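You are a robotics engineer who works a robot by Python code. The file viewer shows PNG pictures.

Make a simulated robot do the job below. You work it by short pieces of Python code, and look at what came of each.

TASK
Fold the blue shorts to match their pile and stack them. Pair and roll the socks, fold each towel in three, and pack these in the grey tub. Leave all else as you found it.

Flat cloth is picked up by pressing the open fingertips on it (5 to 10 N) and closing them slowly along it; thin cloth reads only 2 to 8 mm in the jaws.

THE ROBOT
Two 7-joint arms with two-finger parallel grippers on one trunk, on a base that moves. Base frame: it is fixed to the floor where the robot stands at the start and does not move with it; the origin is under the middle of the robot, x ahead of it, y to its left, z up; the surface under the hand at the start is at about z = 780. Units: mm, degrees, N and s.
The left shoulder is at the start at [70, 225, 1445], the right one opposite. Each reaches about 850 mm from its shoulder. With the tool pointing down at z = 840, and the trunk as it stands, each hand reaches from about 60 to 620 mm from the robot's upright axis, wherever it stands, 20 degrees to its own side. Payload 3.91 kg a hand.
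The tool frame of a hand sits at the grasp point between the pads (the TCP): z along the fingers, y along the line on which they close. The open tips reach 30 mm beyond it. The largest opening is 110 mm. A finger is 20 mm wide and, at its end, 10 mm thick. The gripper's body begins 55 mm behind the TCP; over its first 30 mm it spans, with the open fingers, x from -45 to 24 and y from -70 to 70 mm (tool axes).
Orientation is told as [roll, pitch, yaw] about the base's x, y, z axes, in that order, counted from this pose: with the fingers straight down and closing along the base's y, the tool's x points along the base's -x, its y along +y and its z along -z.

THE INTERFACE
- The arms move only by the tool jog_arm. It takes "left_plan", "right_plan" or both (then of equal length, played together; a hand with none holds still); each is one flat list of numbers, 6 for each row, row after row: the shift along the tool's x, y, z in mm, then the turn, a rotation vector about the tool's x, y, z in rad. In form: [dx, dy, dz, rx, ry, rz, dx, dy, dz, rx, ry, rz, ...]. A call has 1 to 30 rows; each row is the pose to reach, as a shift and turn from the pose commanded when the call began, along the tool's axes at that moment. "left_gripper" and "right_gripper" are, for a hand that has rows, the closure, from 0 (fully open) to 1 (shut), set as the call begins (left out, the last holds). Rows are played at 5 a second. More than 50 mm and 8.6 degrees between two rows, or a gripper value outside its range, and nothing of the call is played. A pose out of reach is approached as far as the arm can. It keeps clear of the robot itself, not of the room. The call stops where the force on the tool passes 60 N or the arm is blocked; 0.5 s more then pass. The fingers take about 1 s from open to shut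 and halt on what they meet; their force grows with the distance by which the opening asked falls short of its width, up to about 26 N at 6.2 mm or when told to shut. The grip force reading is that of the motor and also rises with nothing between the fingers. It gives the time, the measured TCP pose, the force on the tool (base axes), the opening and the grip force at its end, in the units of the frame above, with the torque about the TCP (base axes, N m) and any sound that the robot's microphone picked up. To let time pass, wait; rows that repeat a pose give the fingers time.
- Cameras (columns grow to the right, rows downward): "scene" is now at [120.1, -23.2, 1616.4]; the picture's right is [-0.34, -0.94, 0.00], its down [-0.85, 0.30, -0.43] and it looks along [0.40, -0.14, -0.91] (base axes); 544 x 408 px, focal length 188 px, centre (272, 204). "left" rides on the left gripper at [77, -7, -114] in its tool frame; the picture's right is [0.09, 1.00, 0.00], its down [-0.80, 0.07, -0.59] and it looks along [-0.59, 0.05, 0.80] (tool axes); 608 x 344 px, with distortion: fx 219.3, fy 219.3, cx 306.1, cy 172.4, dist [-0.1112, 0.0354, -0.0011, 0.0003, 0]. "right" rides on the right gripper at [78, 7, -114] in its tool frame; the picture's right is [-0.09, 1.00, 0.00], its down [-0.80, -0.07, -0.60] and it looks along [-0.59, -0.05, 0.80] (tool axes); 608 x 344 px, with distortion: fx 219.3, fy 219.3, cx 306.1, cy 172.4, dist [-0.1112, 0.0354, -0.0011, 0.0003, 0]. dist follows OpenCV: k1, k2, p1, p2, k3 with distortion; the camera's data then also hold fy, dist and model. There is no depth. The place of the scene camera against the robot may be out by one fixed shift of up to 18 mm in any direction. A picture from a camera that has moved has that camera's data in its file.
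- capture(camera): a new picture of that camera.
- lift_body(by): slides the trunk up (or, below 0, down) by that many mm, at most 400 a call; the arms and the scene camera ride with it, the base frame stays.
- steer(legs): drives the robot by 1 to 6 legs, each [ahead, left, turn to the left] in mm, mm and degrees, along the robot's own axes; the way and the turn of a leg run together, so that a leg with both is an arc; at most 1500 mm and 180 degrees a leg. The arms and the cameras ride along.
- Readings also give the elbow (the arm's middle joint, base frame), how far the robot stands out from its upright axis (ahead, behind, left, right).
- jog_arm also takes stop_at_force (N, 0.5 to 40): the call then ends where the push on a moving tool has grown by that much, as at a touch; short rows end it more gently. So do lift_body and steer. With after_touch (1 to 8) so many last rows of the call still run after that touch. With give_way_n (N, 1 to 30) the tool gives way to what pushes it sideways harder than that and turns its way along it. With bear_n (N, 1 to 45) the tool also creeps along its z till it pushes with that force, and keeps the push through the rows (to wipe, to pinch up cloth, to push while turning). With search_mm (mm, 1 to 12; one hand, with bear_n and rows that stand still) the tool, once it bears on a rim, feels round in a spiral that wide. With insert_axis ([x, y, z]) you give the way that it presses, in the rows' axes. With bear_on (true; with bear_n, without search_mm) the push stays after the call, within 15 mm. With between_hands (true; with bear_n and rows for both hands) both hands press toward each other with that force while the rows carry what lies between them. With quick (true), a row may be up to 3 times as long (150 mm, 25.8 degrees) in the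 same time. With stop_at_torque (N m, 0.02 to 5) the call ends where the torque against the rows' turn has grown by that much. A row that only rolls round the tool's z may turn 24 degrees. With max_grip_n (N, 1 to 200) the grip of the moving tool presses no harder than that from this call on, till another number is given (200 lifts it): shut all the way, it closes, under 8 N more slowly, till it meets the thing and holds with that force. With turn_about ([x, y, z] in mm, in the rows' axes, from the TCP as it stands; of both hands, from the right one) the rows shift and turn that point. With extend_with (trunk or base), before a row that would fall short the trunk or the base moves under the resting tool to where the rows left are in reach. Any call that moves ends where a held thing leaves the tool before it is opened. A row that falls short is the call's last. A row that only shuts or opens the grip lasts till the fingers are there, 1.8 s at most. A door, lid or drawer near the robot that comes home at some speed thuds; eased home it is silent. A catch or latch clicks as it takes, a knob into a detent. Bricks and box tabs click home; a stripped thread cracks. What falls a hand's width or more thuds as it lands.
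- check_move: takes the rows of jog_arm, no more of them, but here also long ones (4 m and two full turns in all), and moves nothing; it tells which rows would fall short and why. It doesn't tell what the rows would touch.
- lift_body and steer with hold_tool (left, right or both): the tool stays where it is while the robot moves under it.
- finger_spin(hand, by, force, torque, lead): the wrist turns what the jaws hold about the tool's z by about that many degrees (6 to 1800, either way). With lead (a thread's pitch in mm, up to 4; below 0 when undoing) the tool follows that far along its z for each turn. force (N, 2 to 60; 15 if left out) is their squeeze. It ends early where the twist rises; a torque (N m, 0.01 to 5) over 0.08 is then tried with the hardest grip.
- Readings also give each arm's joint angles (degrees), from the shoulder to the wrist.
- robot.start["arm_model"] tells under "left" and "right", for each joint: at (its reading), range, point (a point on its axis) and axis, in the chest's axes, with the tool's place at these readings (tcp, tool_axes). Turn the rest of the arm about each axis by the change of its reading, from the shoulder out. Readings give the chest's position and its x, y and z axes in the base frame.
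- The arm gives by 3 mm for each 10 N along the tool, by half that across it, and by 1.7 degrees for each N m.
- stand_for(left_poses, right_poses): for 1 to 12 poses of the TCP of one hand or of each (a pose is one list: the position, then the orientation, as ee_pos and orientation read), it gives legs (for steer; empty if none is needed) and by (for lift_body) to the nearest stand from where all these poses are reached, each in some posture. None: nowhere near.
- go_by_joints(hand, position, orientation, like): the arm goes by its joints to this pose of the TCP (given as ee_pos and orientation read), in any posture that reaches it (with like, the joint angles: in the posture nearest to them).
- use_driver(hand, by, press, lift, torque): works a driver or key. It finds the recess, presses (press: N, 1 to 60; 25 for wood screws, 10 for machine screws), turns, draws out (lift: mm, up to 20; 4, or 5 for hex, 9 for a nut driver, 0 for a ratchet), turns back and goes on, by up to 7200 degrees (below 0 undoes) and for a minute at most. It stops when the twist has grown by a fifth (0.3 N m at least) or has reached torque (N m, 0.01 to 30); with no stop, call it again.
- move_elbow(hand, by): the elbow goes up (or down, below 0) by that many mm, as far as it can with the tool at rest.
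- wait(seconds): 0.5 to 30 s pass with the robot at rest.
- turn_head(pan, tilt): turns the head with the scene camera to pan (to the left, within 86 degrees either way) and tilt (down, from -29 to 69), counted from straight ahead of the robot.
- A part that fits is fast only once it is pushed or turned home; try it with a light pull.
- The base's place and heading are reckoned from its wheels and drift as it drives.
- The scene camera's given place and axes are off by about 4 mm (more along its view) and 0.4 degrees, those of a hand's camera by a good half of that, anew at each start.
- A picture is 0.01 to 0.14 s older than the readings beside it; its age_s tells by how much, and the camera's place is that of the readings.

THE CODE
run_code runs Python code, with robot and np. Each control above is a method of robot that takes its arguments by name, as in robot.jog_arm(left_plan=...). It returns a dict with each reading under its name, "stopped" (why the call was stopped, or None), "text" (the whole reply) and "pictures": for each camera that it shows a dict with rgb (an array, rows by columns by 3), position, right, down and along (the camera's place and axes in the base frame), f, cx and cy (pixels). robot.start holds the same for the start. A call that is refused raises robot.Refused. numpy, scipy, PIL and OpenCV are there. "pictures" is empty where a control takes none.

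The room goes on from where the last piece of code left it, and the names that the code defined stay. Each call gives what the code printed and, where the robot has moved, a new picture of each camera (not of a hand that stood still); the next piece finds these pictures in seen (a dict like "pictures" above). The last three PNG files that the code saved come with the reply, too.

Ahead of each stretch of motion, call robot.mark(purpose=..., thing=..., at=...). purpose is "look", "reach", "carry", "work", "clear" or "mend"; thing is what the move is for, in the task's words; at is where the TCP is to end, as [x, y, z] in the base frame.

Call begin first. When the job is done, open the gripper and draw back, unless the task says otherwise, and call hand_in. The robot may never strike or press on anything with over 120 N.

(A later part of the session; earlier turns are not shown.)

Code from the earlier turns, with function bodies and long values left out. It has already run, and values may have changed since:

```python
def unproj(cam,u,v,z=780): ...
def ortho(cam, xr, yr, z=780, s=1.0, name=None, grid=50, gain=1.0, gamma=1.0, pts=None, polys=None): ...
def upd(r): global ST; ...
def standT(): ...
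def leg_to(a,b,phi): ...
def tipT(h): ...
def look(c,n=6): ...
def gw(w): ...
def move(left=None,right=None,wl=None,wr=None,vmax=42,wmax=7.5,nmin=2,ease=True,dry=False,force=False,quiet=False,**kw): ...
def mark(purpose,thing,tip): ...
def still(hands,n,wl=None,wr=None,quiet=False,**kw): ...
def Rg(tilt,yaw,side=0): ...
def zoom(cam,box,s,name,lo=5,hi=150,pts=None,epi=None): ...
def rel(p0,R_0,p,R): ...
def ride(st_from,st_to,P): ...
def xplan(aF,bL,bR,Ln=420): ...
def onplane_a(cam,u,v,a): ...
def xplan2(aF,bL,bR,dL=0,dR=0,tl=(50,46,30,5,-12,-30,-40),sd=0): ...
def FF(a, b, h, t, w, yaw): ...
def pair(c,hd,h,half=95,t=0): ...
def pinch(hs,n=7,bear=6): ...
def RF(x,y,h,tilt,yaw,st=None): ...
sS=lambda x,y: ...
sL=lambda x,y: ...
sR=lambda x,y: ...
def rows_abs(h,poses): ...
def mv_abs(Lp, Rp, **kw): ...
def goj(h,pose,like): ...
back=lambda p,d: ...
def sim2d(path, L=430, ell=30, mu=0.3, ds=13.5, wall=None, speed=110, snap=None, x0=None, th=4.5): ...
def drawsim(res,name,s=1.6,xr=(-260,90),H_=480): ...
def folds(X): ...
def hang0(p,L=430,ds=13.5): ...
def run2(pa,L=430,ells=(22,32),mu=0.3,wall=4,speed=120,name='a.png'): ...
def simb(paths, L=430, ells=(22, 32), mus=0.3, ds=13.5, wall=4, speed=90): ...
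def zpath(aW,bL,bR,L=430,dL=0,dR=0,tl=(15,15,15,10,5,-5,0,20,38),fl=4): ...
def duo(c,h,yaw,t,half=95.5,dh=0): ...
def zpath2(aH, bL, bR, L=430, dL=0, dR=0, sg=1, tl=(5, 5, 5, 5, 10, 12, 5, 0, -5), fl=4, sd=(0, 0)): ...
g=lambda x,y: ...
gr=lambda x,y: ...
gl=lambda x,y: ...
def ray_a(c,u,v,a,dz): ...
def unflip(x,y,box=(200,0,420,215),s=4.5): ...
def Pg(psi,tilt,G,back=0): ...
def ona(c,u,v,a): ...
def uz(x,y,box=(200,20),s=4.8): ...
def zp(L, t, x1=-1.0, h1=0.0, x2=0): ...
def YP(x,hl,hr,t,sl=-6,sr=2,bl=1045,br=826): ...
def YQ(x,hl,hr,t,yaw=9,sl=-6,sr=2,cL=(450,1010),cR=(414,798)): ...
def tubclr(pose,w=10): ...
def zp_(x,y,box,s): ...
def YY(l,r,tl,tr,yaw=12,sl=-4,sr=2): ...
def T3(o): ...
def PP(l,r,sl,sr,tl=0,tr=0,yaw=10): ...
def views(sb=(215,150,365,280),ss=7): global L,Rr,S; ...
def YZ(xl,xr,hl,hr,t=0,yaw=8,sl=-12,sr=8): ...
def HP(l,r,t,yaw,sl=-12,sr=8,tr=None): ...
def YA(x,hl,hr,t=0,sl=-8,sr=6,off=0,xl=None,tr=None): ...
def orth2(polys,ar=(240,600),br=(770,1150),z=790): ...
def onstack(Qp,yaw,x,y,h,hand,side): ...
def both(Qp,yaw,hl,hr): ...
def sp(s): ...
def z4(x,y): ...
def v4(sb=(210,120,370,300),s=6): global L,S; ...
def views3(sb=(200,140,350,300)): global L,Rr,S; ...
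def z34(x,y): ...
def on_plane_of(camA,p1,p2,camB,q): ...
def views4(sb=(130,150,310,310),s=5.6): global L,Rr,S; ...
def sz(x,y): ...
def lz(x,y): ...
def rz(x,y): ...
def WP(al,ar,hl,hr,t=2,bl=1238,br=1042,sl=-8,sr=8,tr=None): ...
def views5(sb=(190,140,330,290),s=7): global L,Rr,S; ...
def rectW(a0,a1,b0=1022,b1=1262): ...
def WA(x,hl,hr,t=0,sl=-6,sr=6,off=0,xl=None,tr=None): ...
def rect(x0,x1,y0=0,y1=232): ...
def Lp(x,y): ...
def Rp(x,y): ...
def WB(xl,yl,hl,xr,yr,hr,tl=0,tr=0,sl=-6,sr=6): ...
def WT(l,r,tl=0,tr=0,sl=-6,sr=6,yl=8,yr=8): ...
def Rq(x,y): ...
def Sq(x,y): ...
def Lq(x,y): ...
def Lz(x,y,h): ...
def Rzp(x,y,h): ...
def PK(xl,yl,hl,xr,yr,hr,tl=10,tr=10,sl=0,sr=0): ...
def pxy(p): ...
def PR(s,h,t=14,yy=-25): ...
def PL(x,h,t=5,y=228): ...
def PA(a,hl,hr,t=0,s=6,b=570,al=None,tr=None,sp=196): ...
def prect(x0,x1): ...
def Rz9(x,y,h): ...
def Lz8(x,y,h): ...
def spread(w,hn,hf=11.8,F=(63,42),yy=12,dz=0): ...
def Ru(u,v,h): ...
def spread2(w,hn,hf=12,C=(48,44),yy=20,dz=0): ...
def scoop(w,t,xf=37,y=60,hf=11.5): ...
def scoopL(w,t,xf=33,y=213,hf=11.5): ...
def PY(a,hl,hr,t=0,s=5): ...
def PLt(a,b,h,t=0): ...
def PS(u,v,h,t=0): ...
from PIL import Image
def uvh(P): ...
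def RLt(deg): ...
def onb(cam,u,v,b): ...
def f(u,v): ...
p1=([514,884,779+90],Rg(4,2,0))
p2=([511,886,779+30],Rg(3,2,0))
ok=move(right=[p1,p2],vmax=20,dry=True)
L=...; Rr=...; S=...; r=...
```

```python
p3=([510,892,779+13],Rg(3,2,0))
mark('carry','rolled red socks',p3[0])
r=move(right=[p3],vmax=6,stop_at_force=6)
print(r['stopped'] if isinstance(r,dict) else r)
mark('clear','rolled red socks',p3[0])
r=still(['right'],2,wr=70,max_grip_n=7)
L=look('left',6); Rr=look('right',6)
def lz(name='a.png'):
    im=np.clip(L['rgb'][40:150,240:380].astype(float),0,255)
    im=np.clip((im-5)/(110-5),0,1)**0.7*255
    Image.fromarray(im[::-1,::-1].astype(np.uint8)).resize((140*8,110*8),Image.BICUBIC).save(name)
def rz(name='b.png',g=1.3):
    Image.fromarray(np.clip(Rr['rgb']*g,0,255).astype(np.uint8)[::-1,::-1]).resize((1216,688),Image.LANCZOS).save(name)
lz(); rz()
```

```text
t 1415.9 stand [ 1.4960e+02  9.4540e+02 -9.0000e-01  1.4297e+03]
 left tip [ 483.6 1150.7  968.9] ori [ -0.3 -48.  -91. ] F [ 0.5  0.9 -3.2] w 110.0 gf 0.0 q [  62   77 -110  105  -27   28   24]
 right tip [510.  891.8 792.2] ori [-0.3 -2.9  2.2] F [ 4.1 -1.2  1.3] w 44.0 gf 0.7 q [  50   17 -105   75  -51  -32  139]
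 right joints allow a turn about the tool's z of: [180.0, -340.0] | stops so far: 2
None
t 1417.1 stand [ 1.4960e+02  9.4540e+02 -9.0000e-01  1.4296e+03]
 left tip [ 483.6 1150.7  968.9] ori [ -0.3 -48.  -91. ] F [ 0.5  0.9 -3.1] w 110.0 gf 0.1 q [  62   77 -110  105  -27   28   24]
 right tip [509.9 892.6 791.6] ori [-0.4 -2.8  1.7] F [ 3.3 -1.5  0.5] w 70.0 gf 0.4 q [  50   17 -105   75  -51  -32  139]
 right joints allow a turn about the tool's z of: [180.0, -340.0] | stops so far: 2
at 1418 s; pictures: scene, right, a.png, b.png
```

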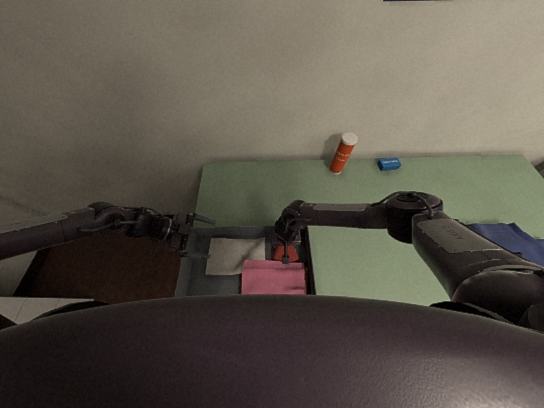

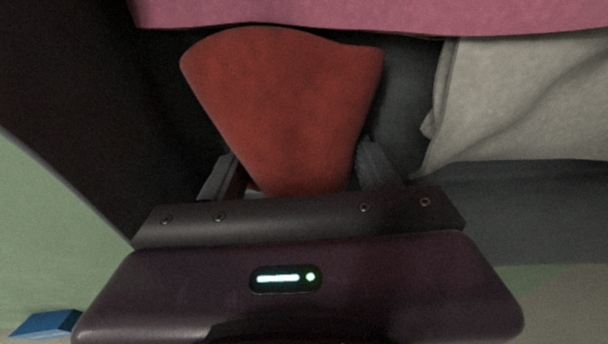

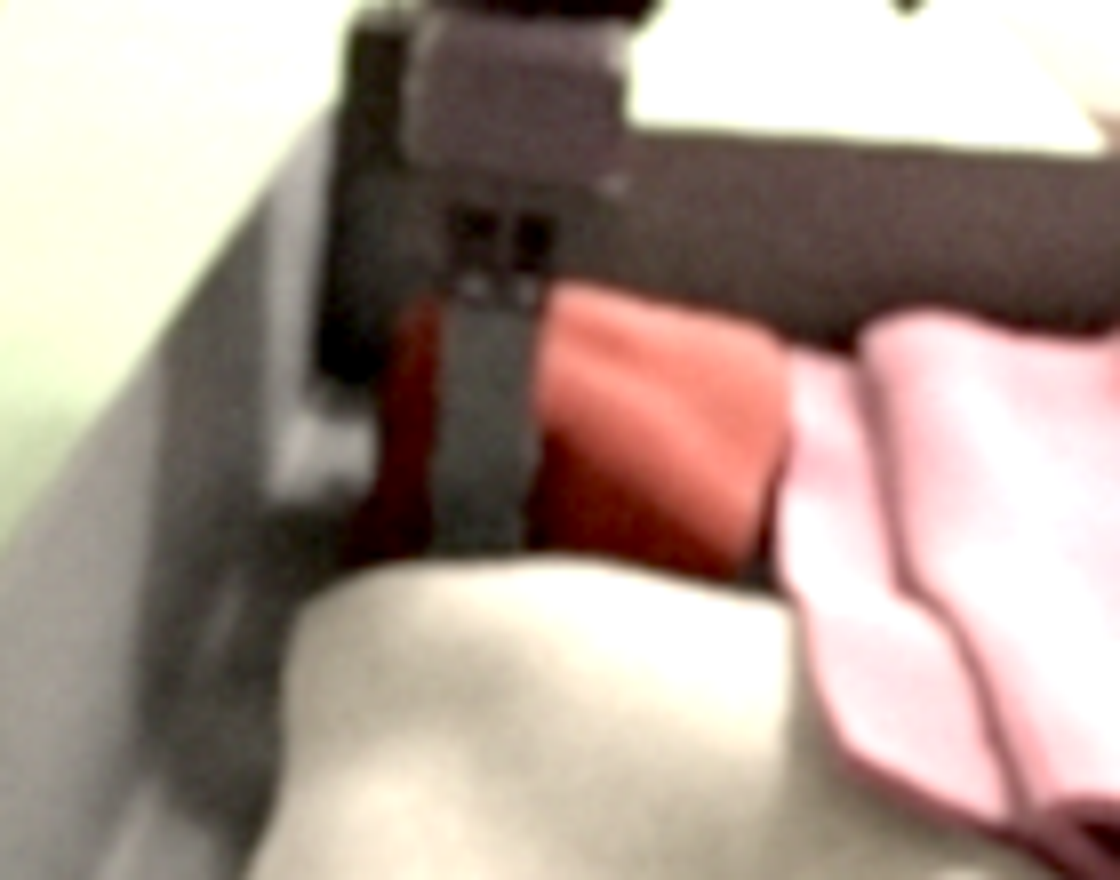

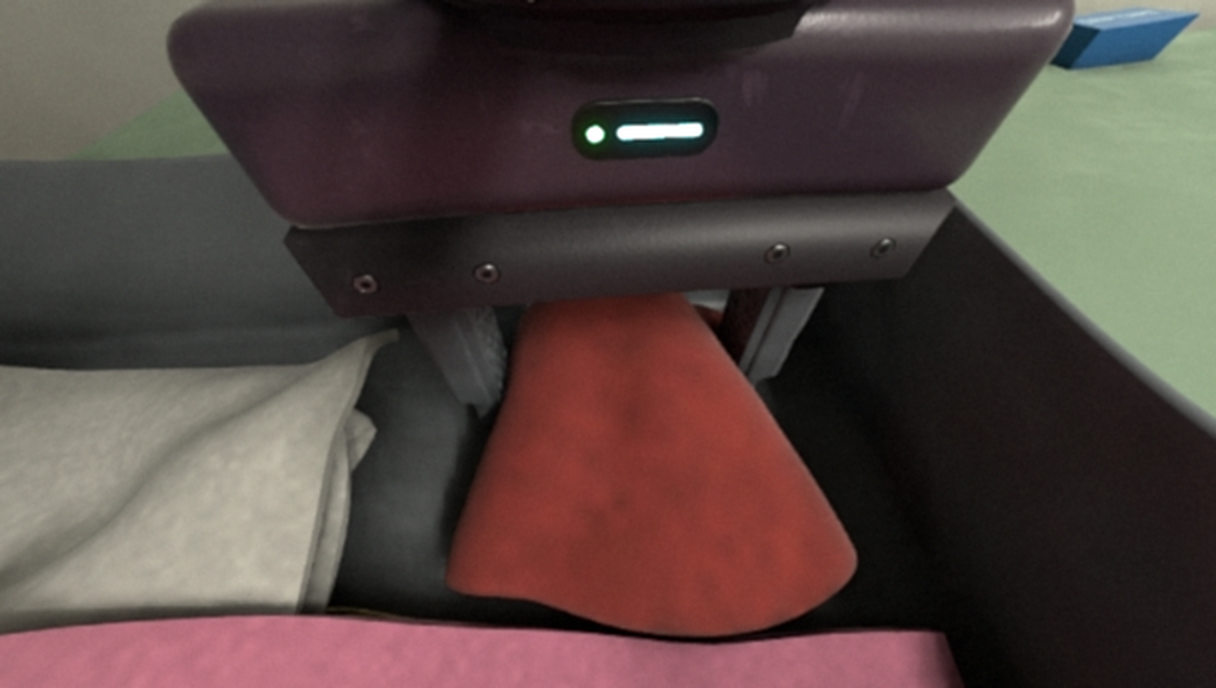

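```python
mark('clear','rolled red socks',[500,890,779+75])
r=still(['right'],2,wr=110,max_grip_n=7,quiet=True)
r=move(right=[([508,891,779+40],Rg(3,2,0)),([502,890,779+75],Rg(2,2,0))],vmax=10)
L=look('left',6); Rr=look('right',6)
lz(); rz()
```

```text
t 1421.4 stand [ 1.4960e+02  9.4540e+02 -9.0000e-01  1.4302e+03]
 left tip [ 483.6 1150.7  968.9] ori [ -0.3 -48.  -91. ] F [-0.3  0.8 -2.8] w 110.0 gf 0.1 q [  62   77 -110  105  -27   28   24]
 right tip [502.  889.1 854.1] ori [ 0.  -2.2  2.2] F [ 2.3 -0.5 -1.5] w 110.0 gf 0.0 q [  54   22 -101   88  -61  -34  147]
 right joints allow a turn about the tool's z of: [200.0, -350.0] | stops so far: 2
at 1421 s; pictures: scene, right, a.png, b.png
```

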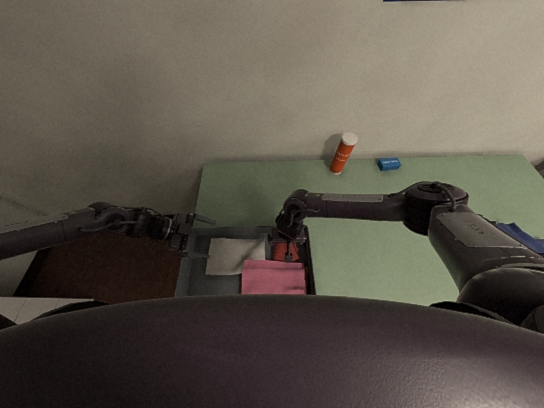

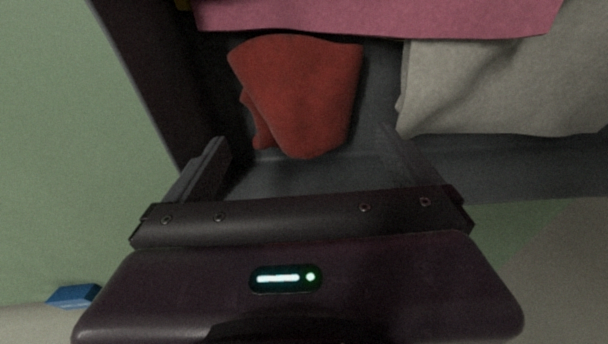

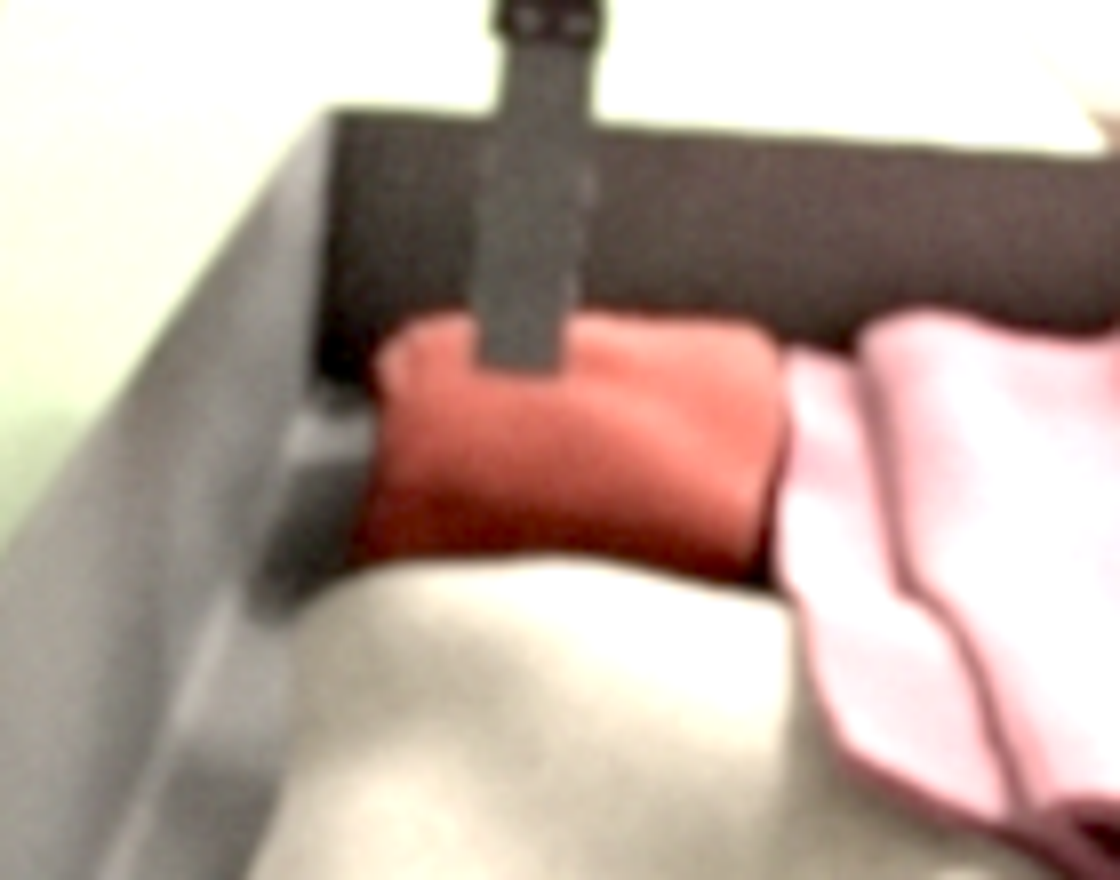

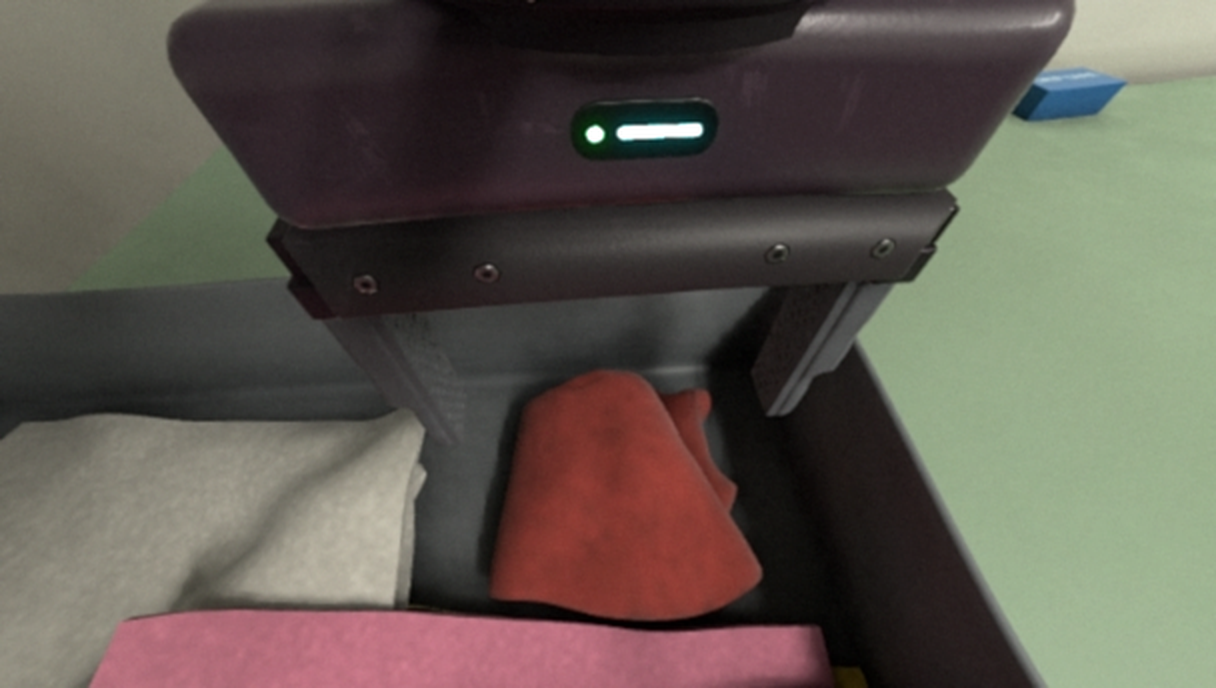

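```python
pr1=([470,880,779+160],Rg(0,6,0)); pr2=([390,830,779+250],Rg(-8,18,0))
pl1=([465,1155,779+215],RLt(28)); pl2=([420,1150,779+260],RLt(0))
ok=move(left=[pl1,pl2],right=[pr1,pr2],dry=True)
if ok:
    mark('clear','rolled red socks',pr2[0])
    r=move(left=[pl1,pl2],right=[pr1,pr2],wl=110,wr=110,vmax=36,max_grip_n=200)
    L=look('left',8); Rr=look('right',8); S=look('scene',8)
    rz('b.png',1.4)
    Image.fromarray(np.clip(L['rgb']*1.5,0,255).astype(np.uint8)[::-1,::-1]).resize((1216,688),Image.LANCZOS).save('a.png')
    zoom(S,(165,215,330,305),7,'c.png',5,150)
```

```text
rows 8 every row is in reach
t 1423.5 stand [ 1.4960e+02  9.4540e+02 -9.0000e-01  1.4307e+03]
 left tip [ 420.2 1149.7 1039.2] ori [ -0.2   0.  -89.8] F [-0.7  0.  -3.3] w 110.0 gf 0.1 q [  80   63 -106  139  -77  -22   75]
 right tip [ 389.9  830.  1029.4] ori [ 2.8  7.6 18. ] F [1.6 0.1 0.3] w 110.0 gf 0.1 q [  85   36 -112  132  -73  -12  166]
 left joints allow a turn about the tool's z of: [250.0, -90.0] | right joints allow a turn about the tool's z of: [10.0, -350.0] | stops so far: 2
at 1424 s; pictures: scene, right, left, b.png, a.png, c.png
```

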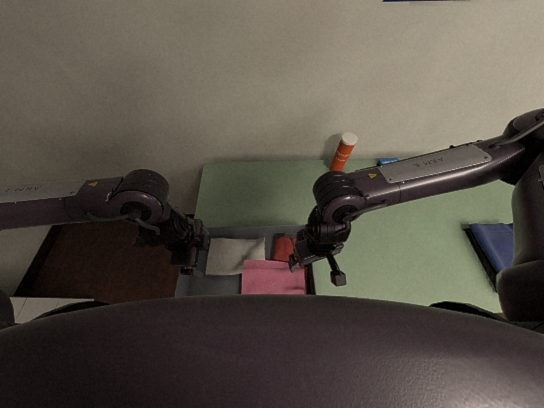

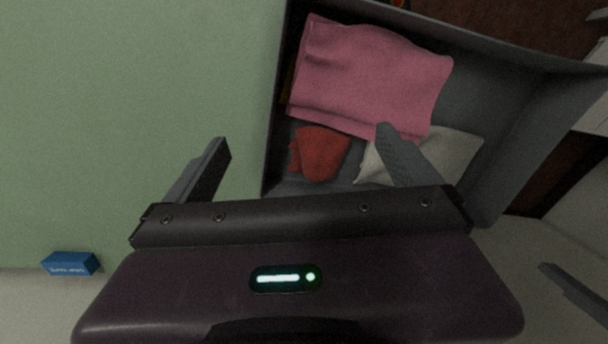

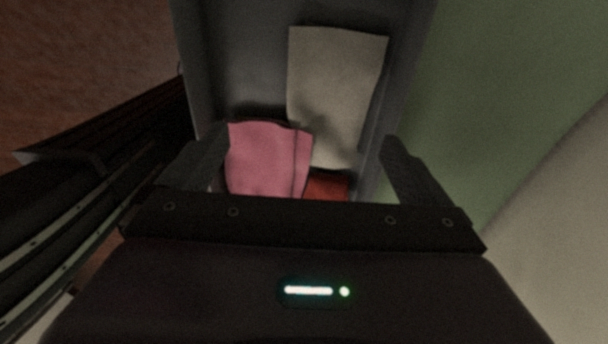

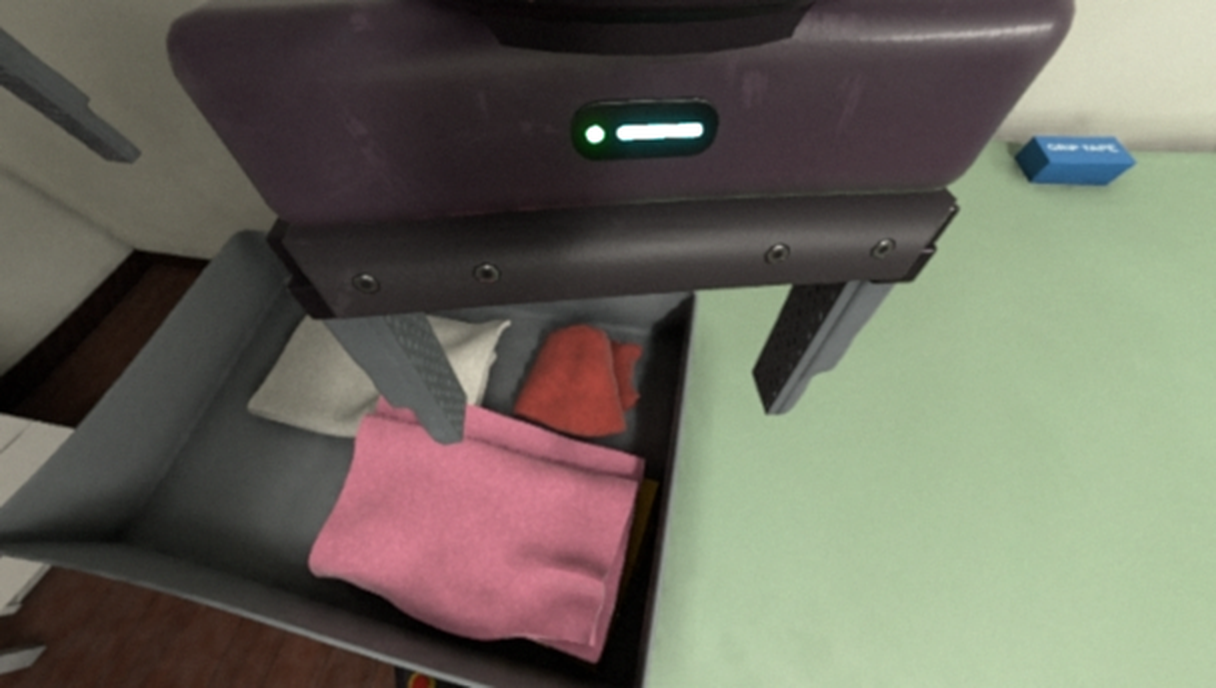

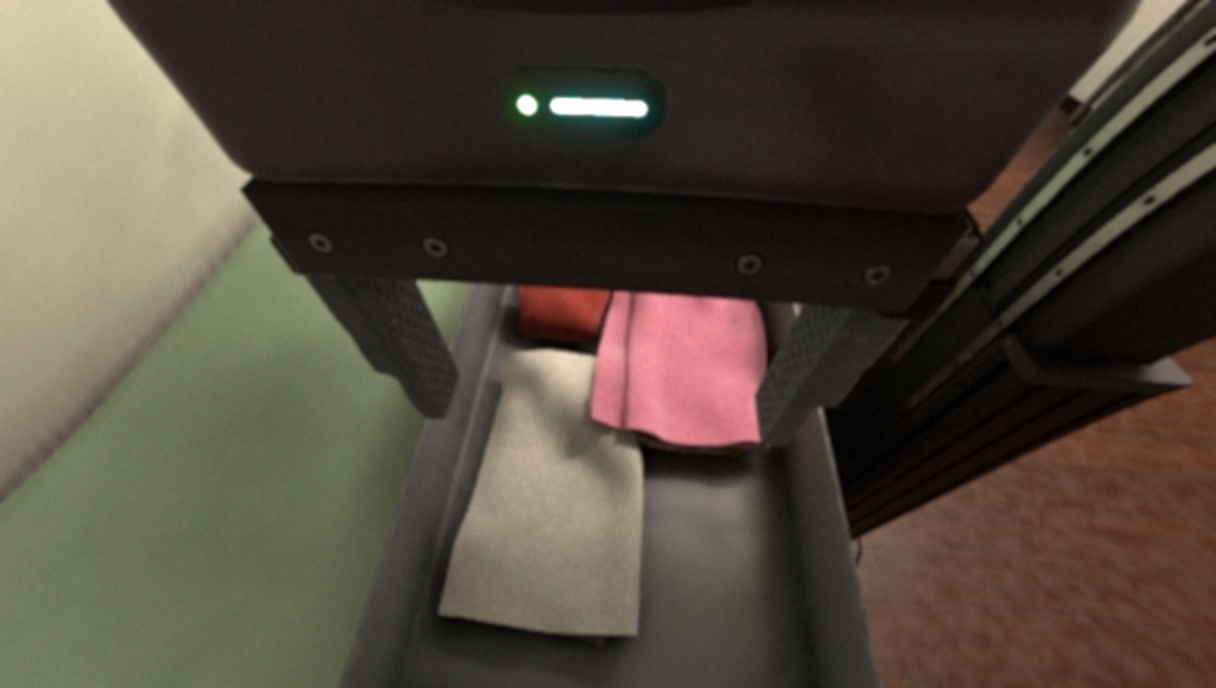

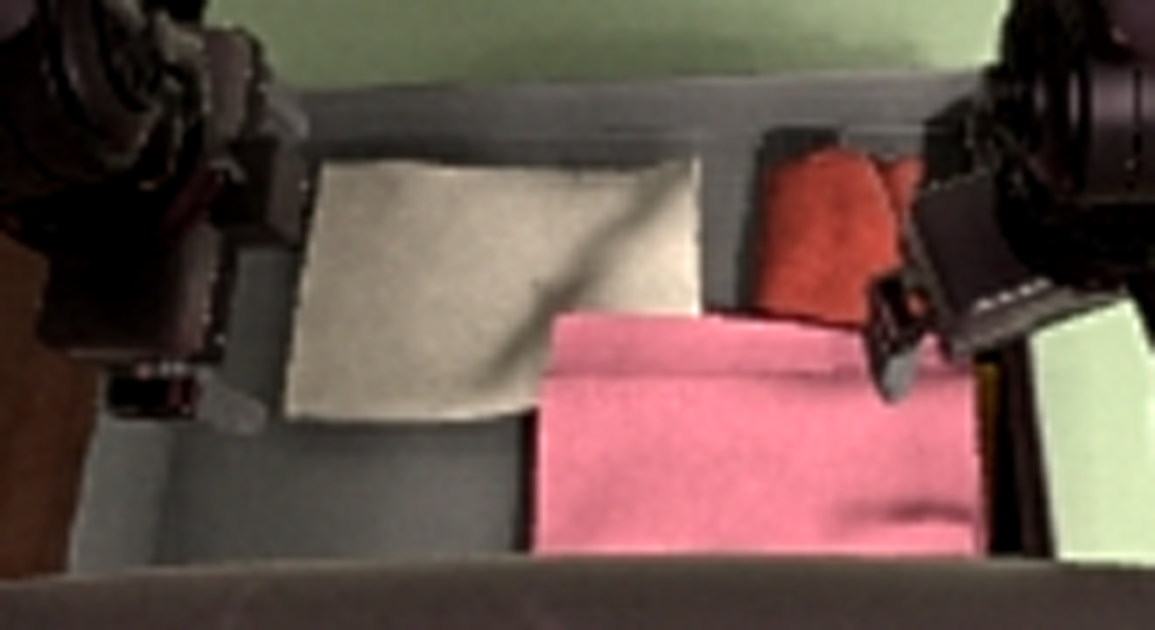

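```python
R0=Rr
r=upd(robot.wait(seconds=6))
Rr=look('right',8); S=look('scene',8)
def redmask(c):
    x=c['rgb'].astype(float); m=(x[...,0]>1.9*x[...,1])&(x[...,0]>1.9*x[...,2])&(x[...,0]>45)
    m[:110]=0; m[200:]=0; m[:,:270]=0; m[:,370:]=0
    return m
m0,m1=redmask(R0),redmask(Rr)
print(m0.sum(),m1.sum(),(m0^m1).sum())
im=np.clip(Rr['rgb'][100:200,265:385].astype(float),0,255)
im=np.clip((im-5)/(130-5),0,1)**0.8*255
Image.fromarray(im[::-1,::-1].astype(np.uint8)).resize((120*9,100*9),Image.BICUBIC).save('a.png')
zoom(S,(430,200,544,310),8,'b.png',5,150)
```

```text
2278 2260 64
at 1430 s; pictures: scene, a.png, b.png
```

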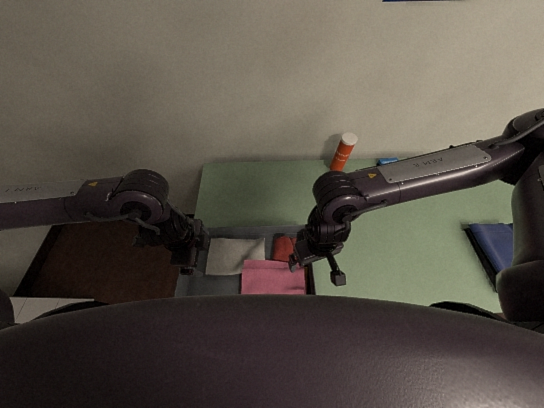

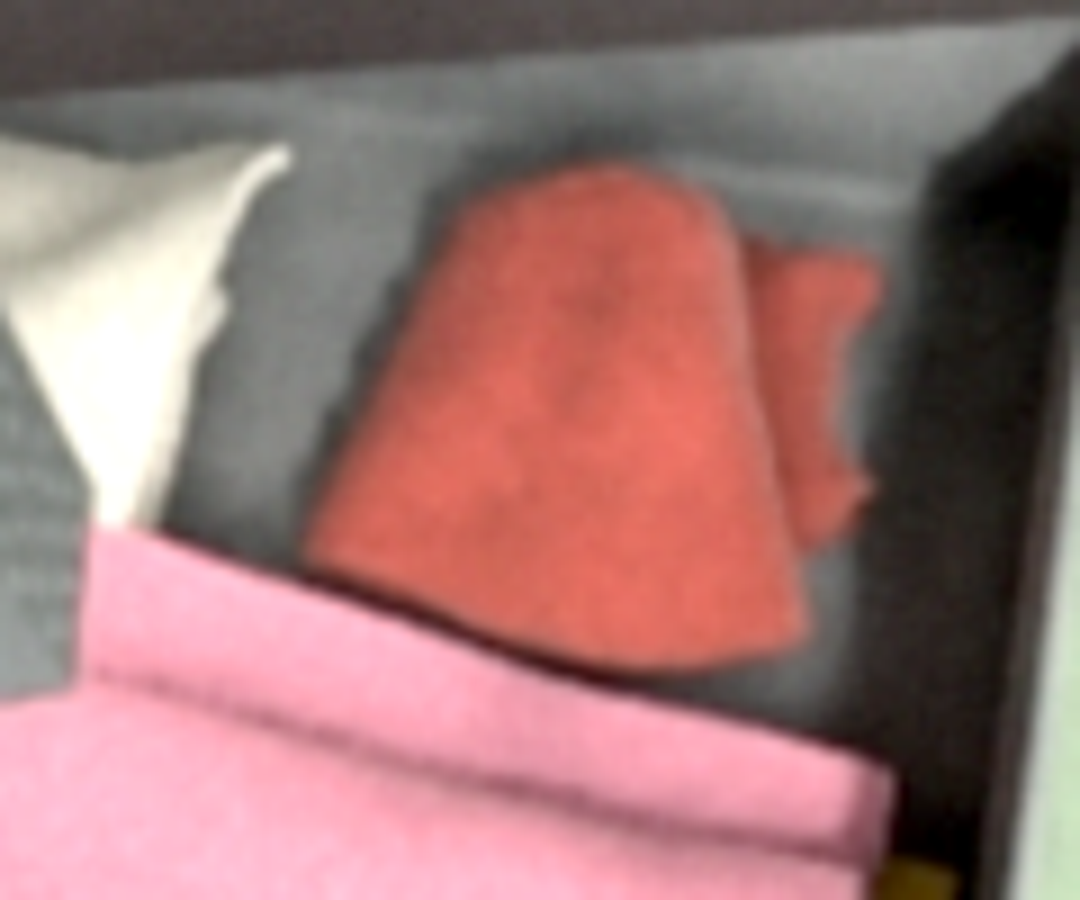

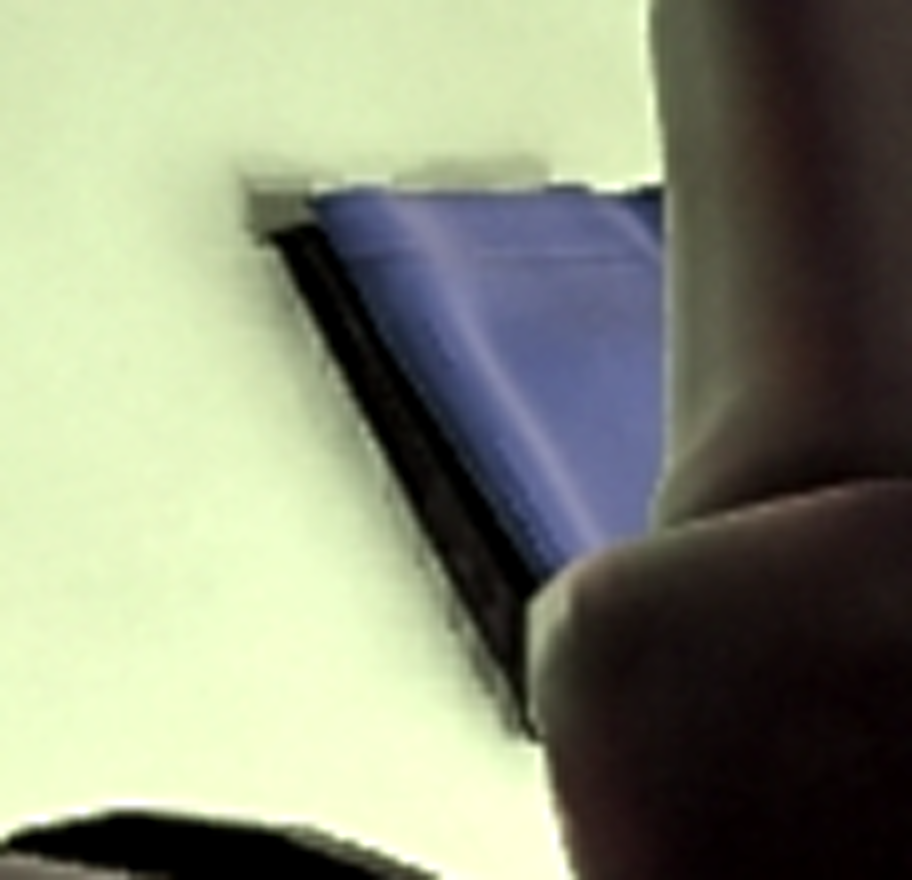

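Request:
hand_in()

```text
Handed in.
```

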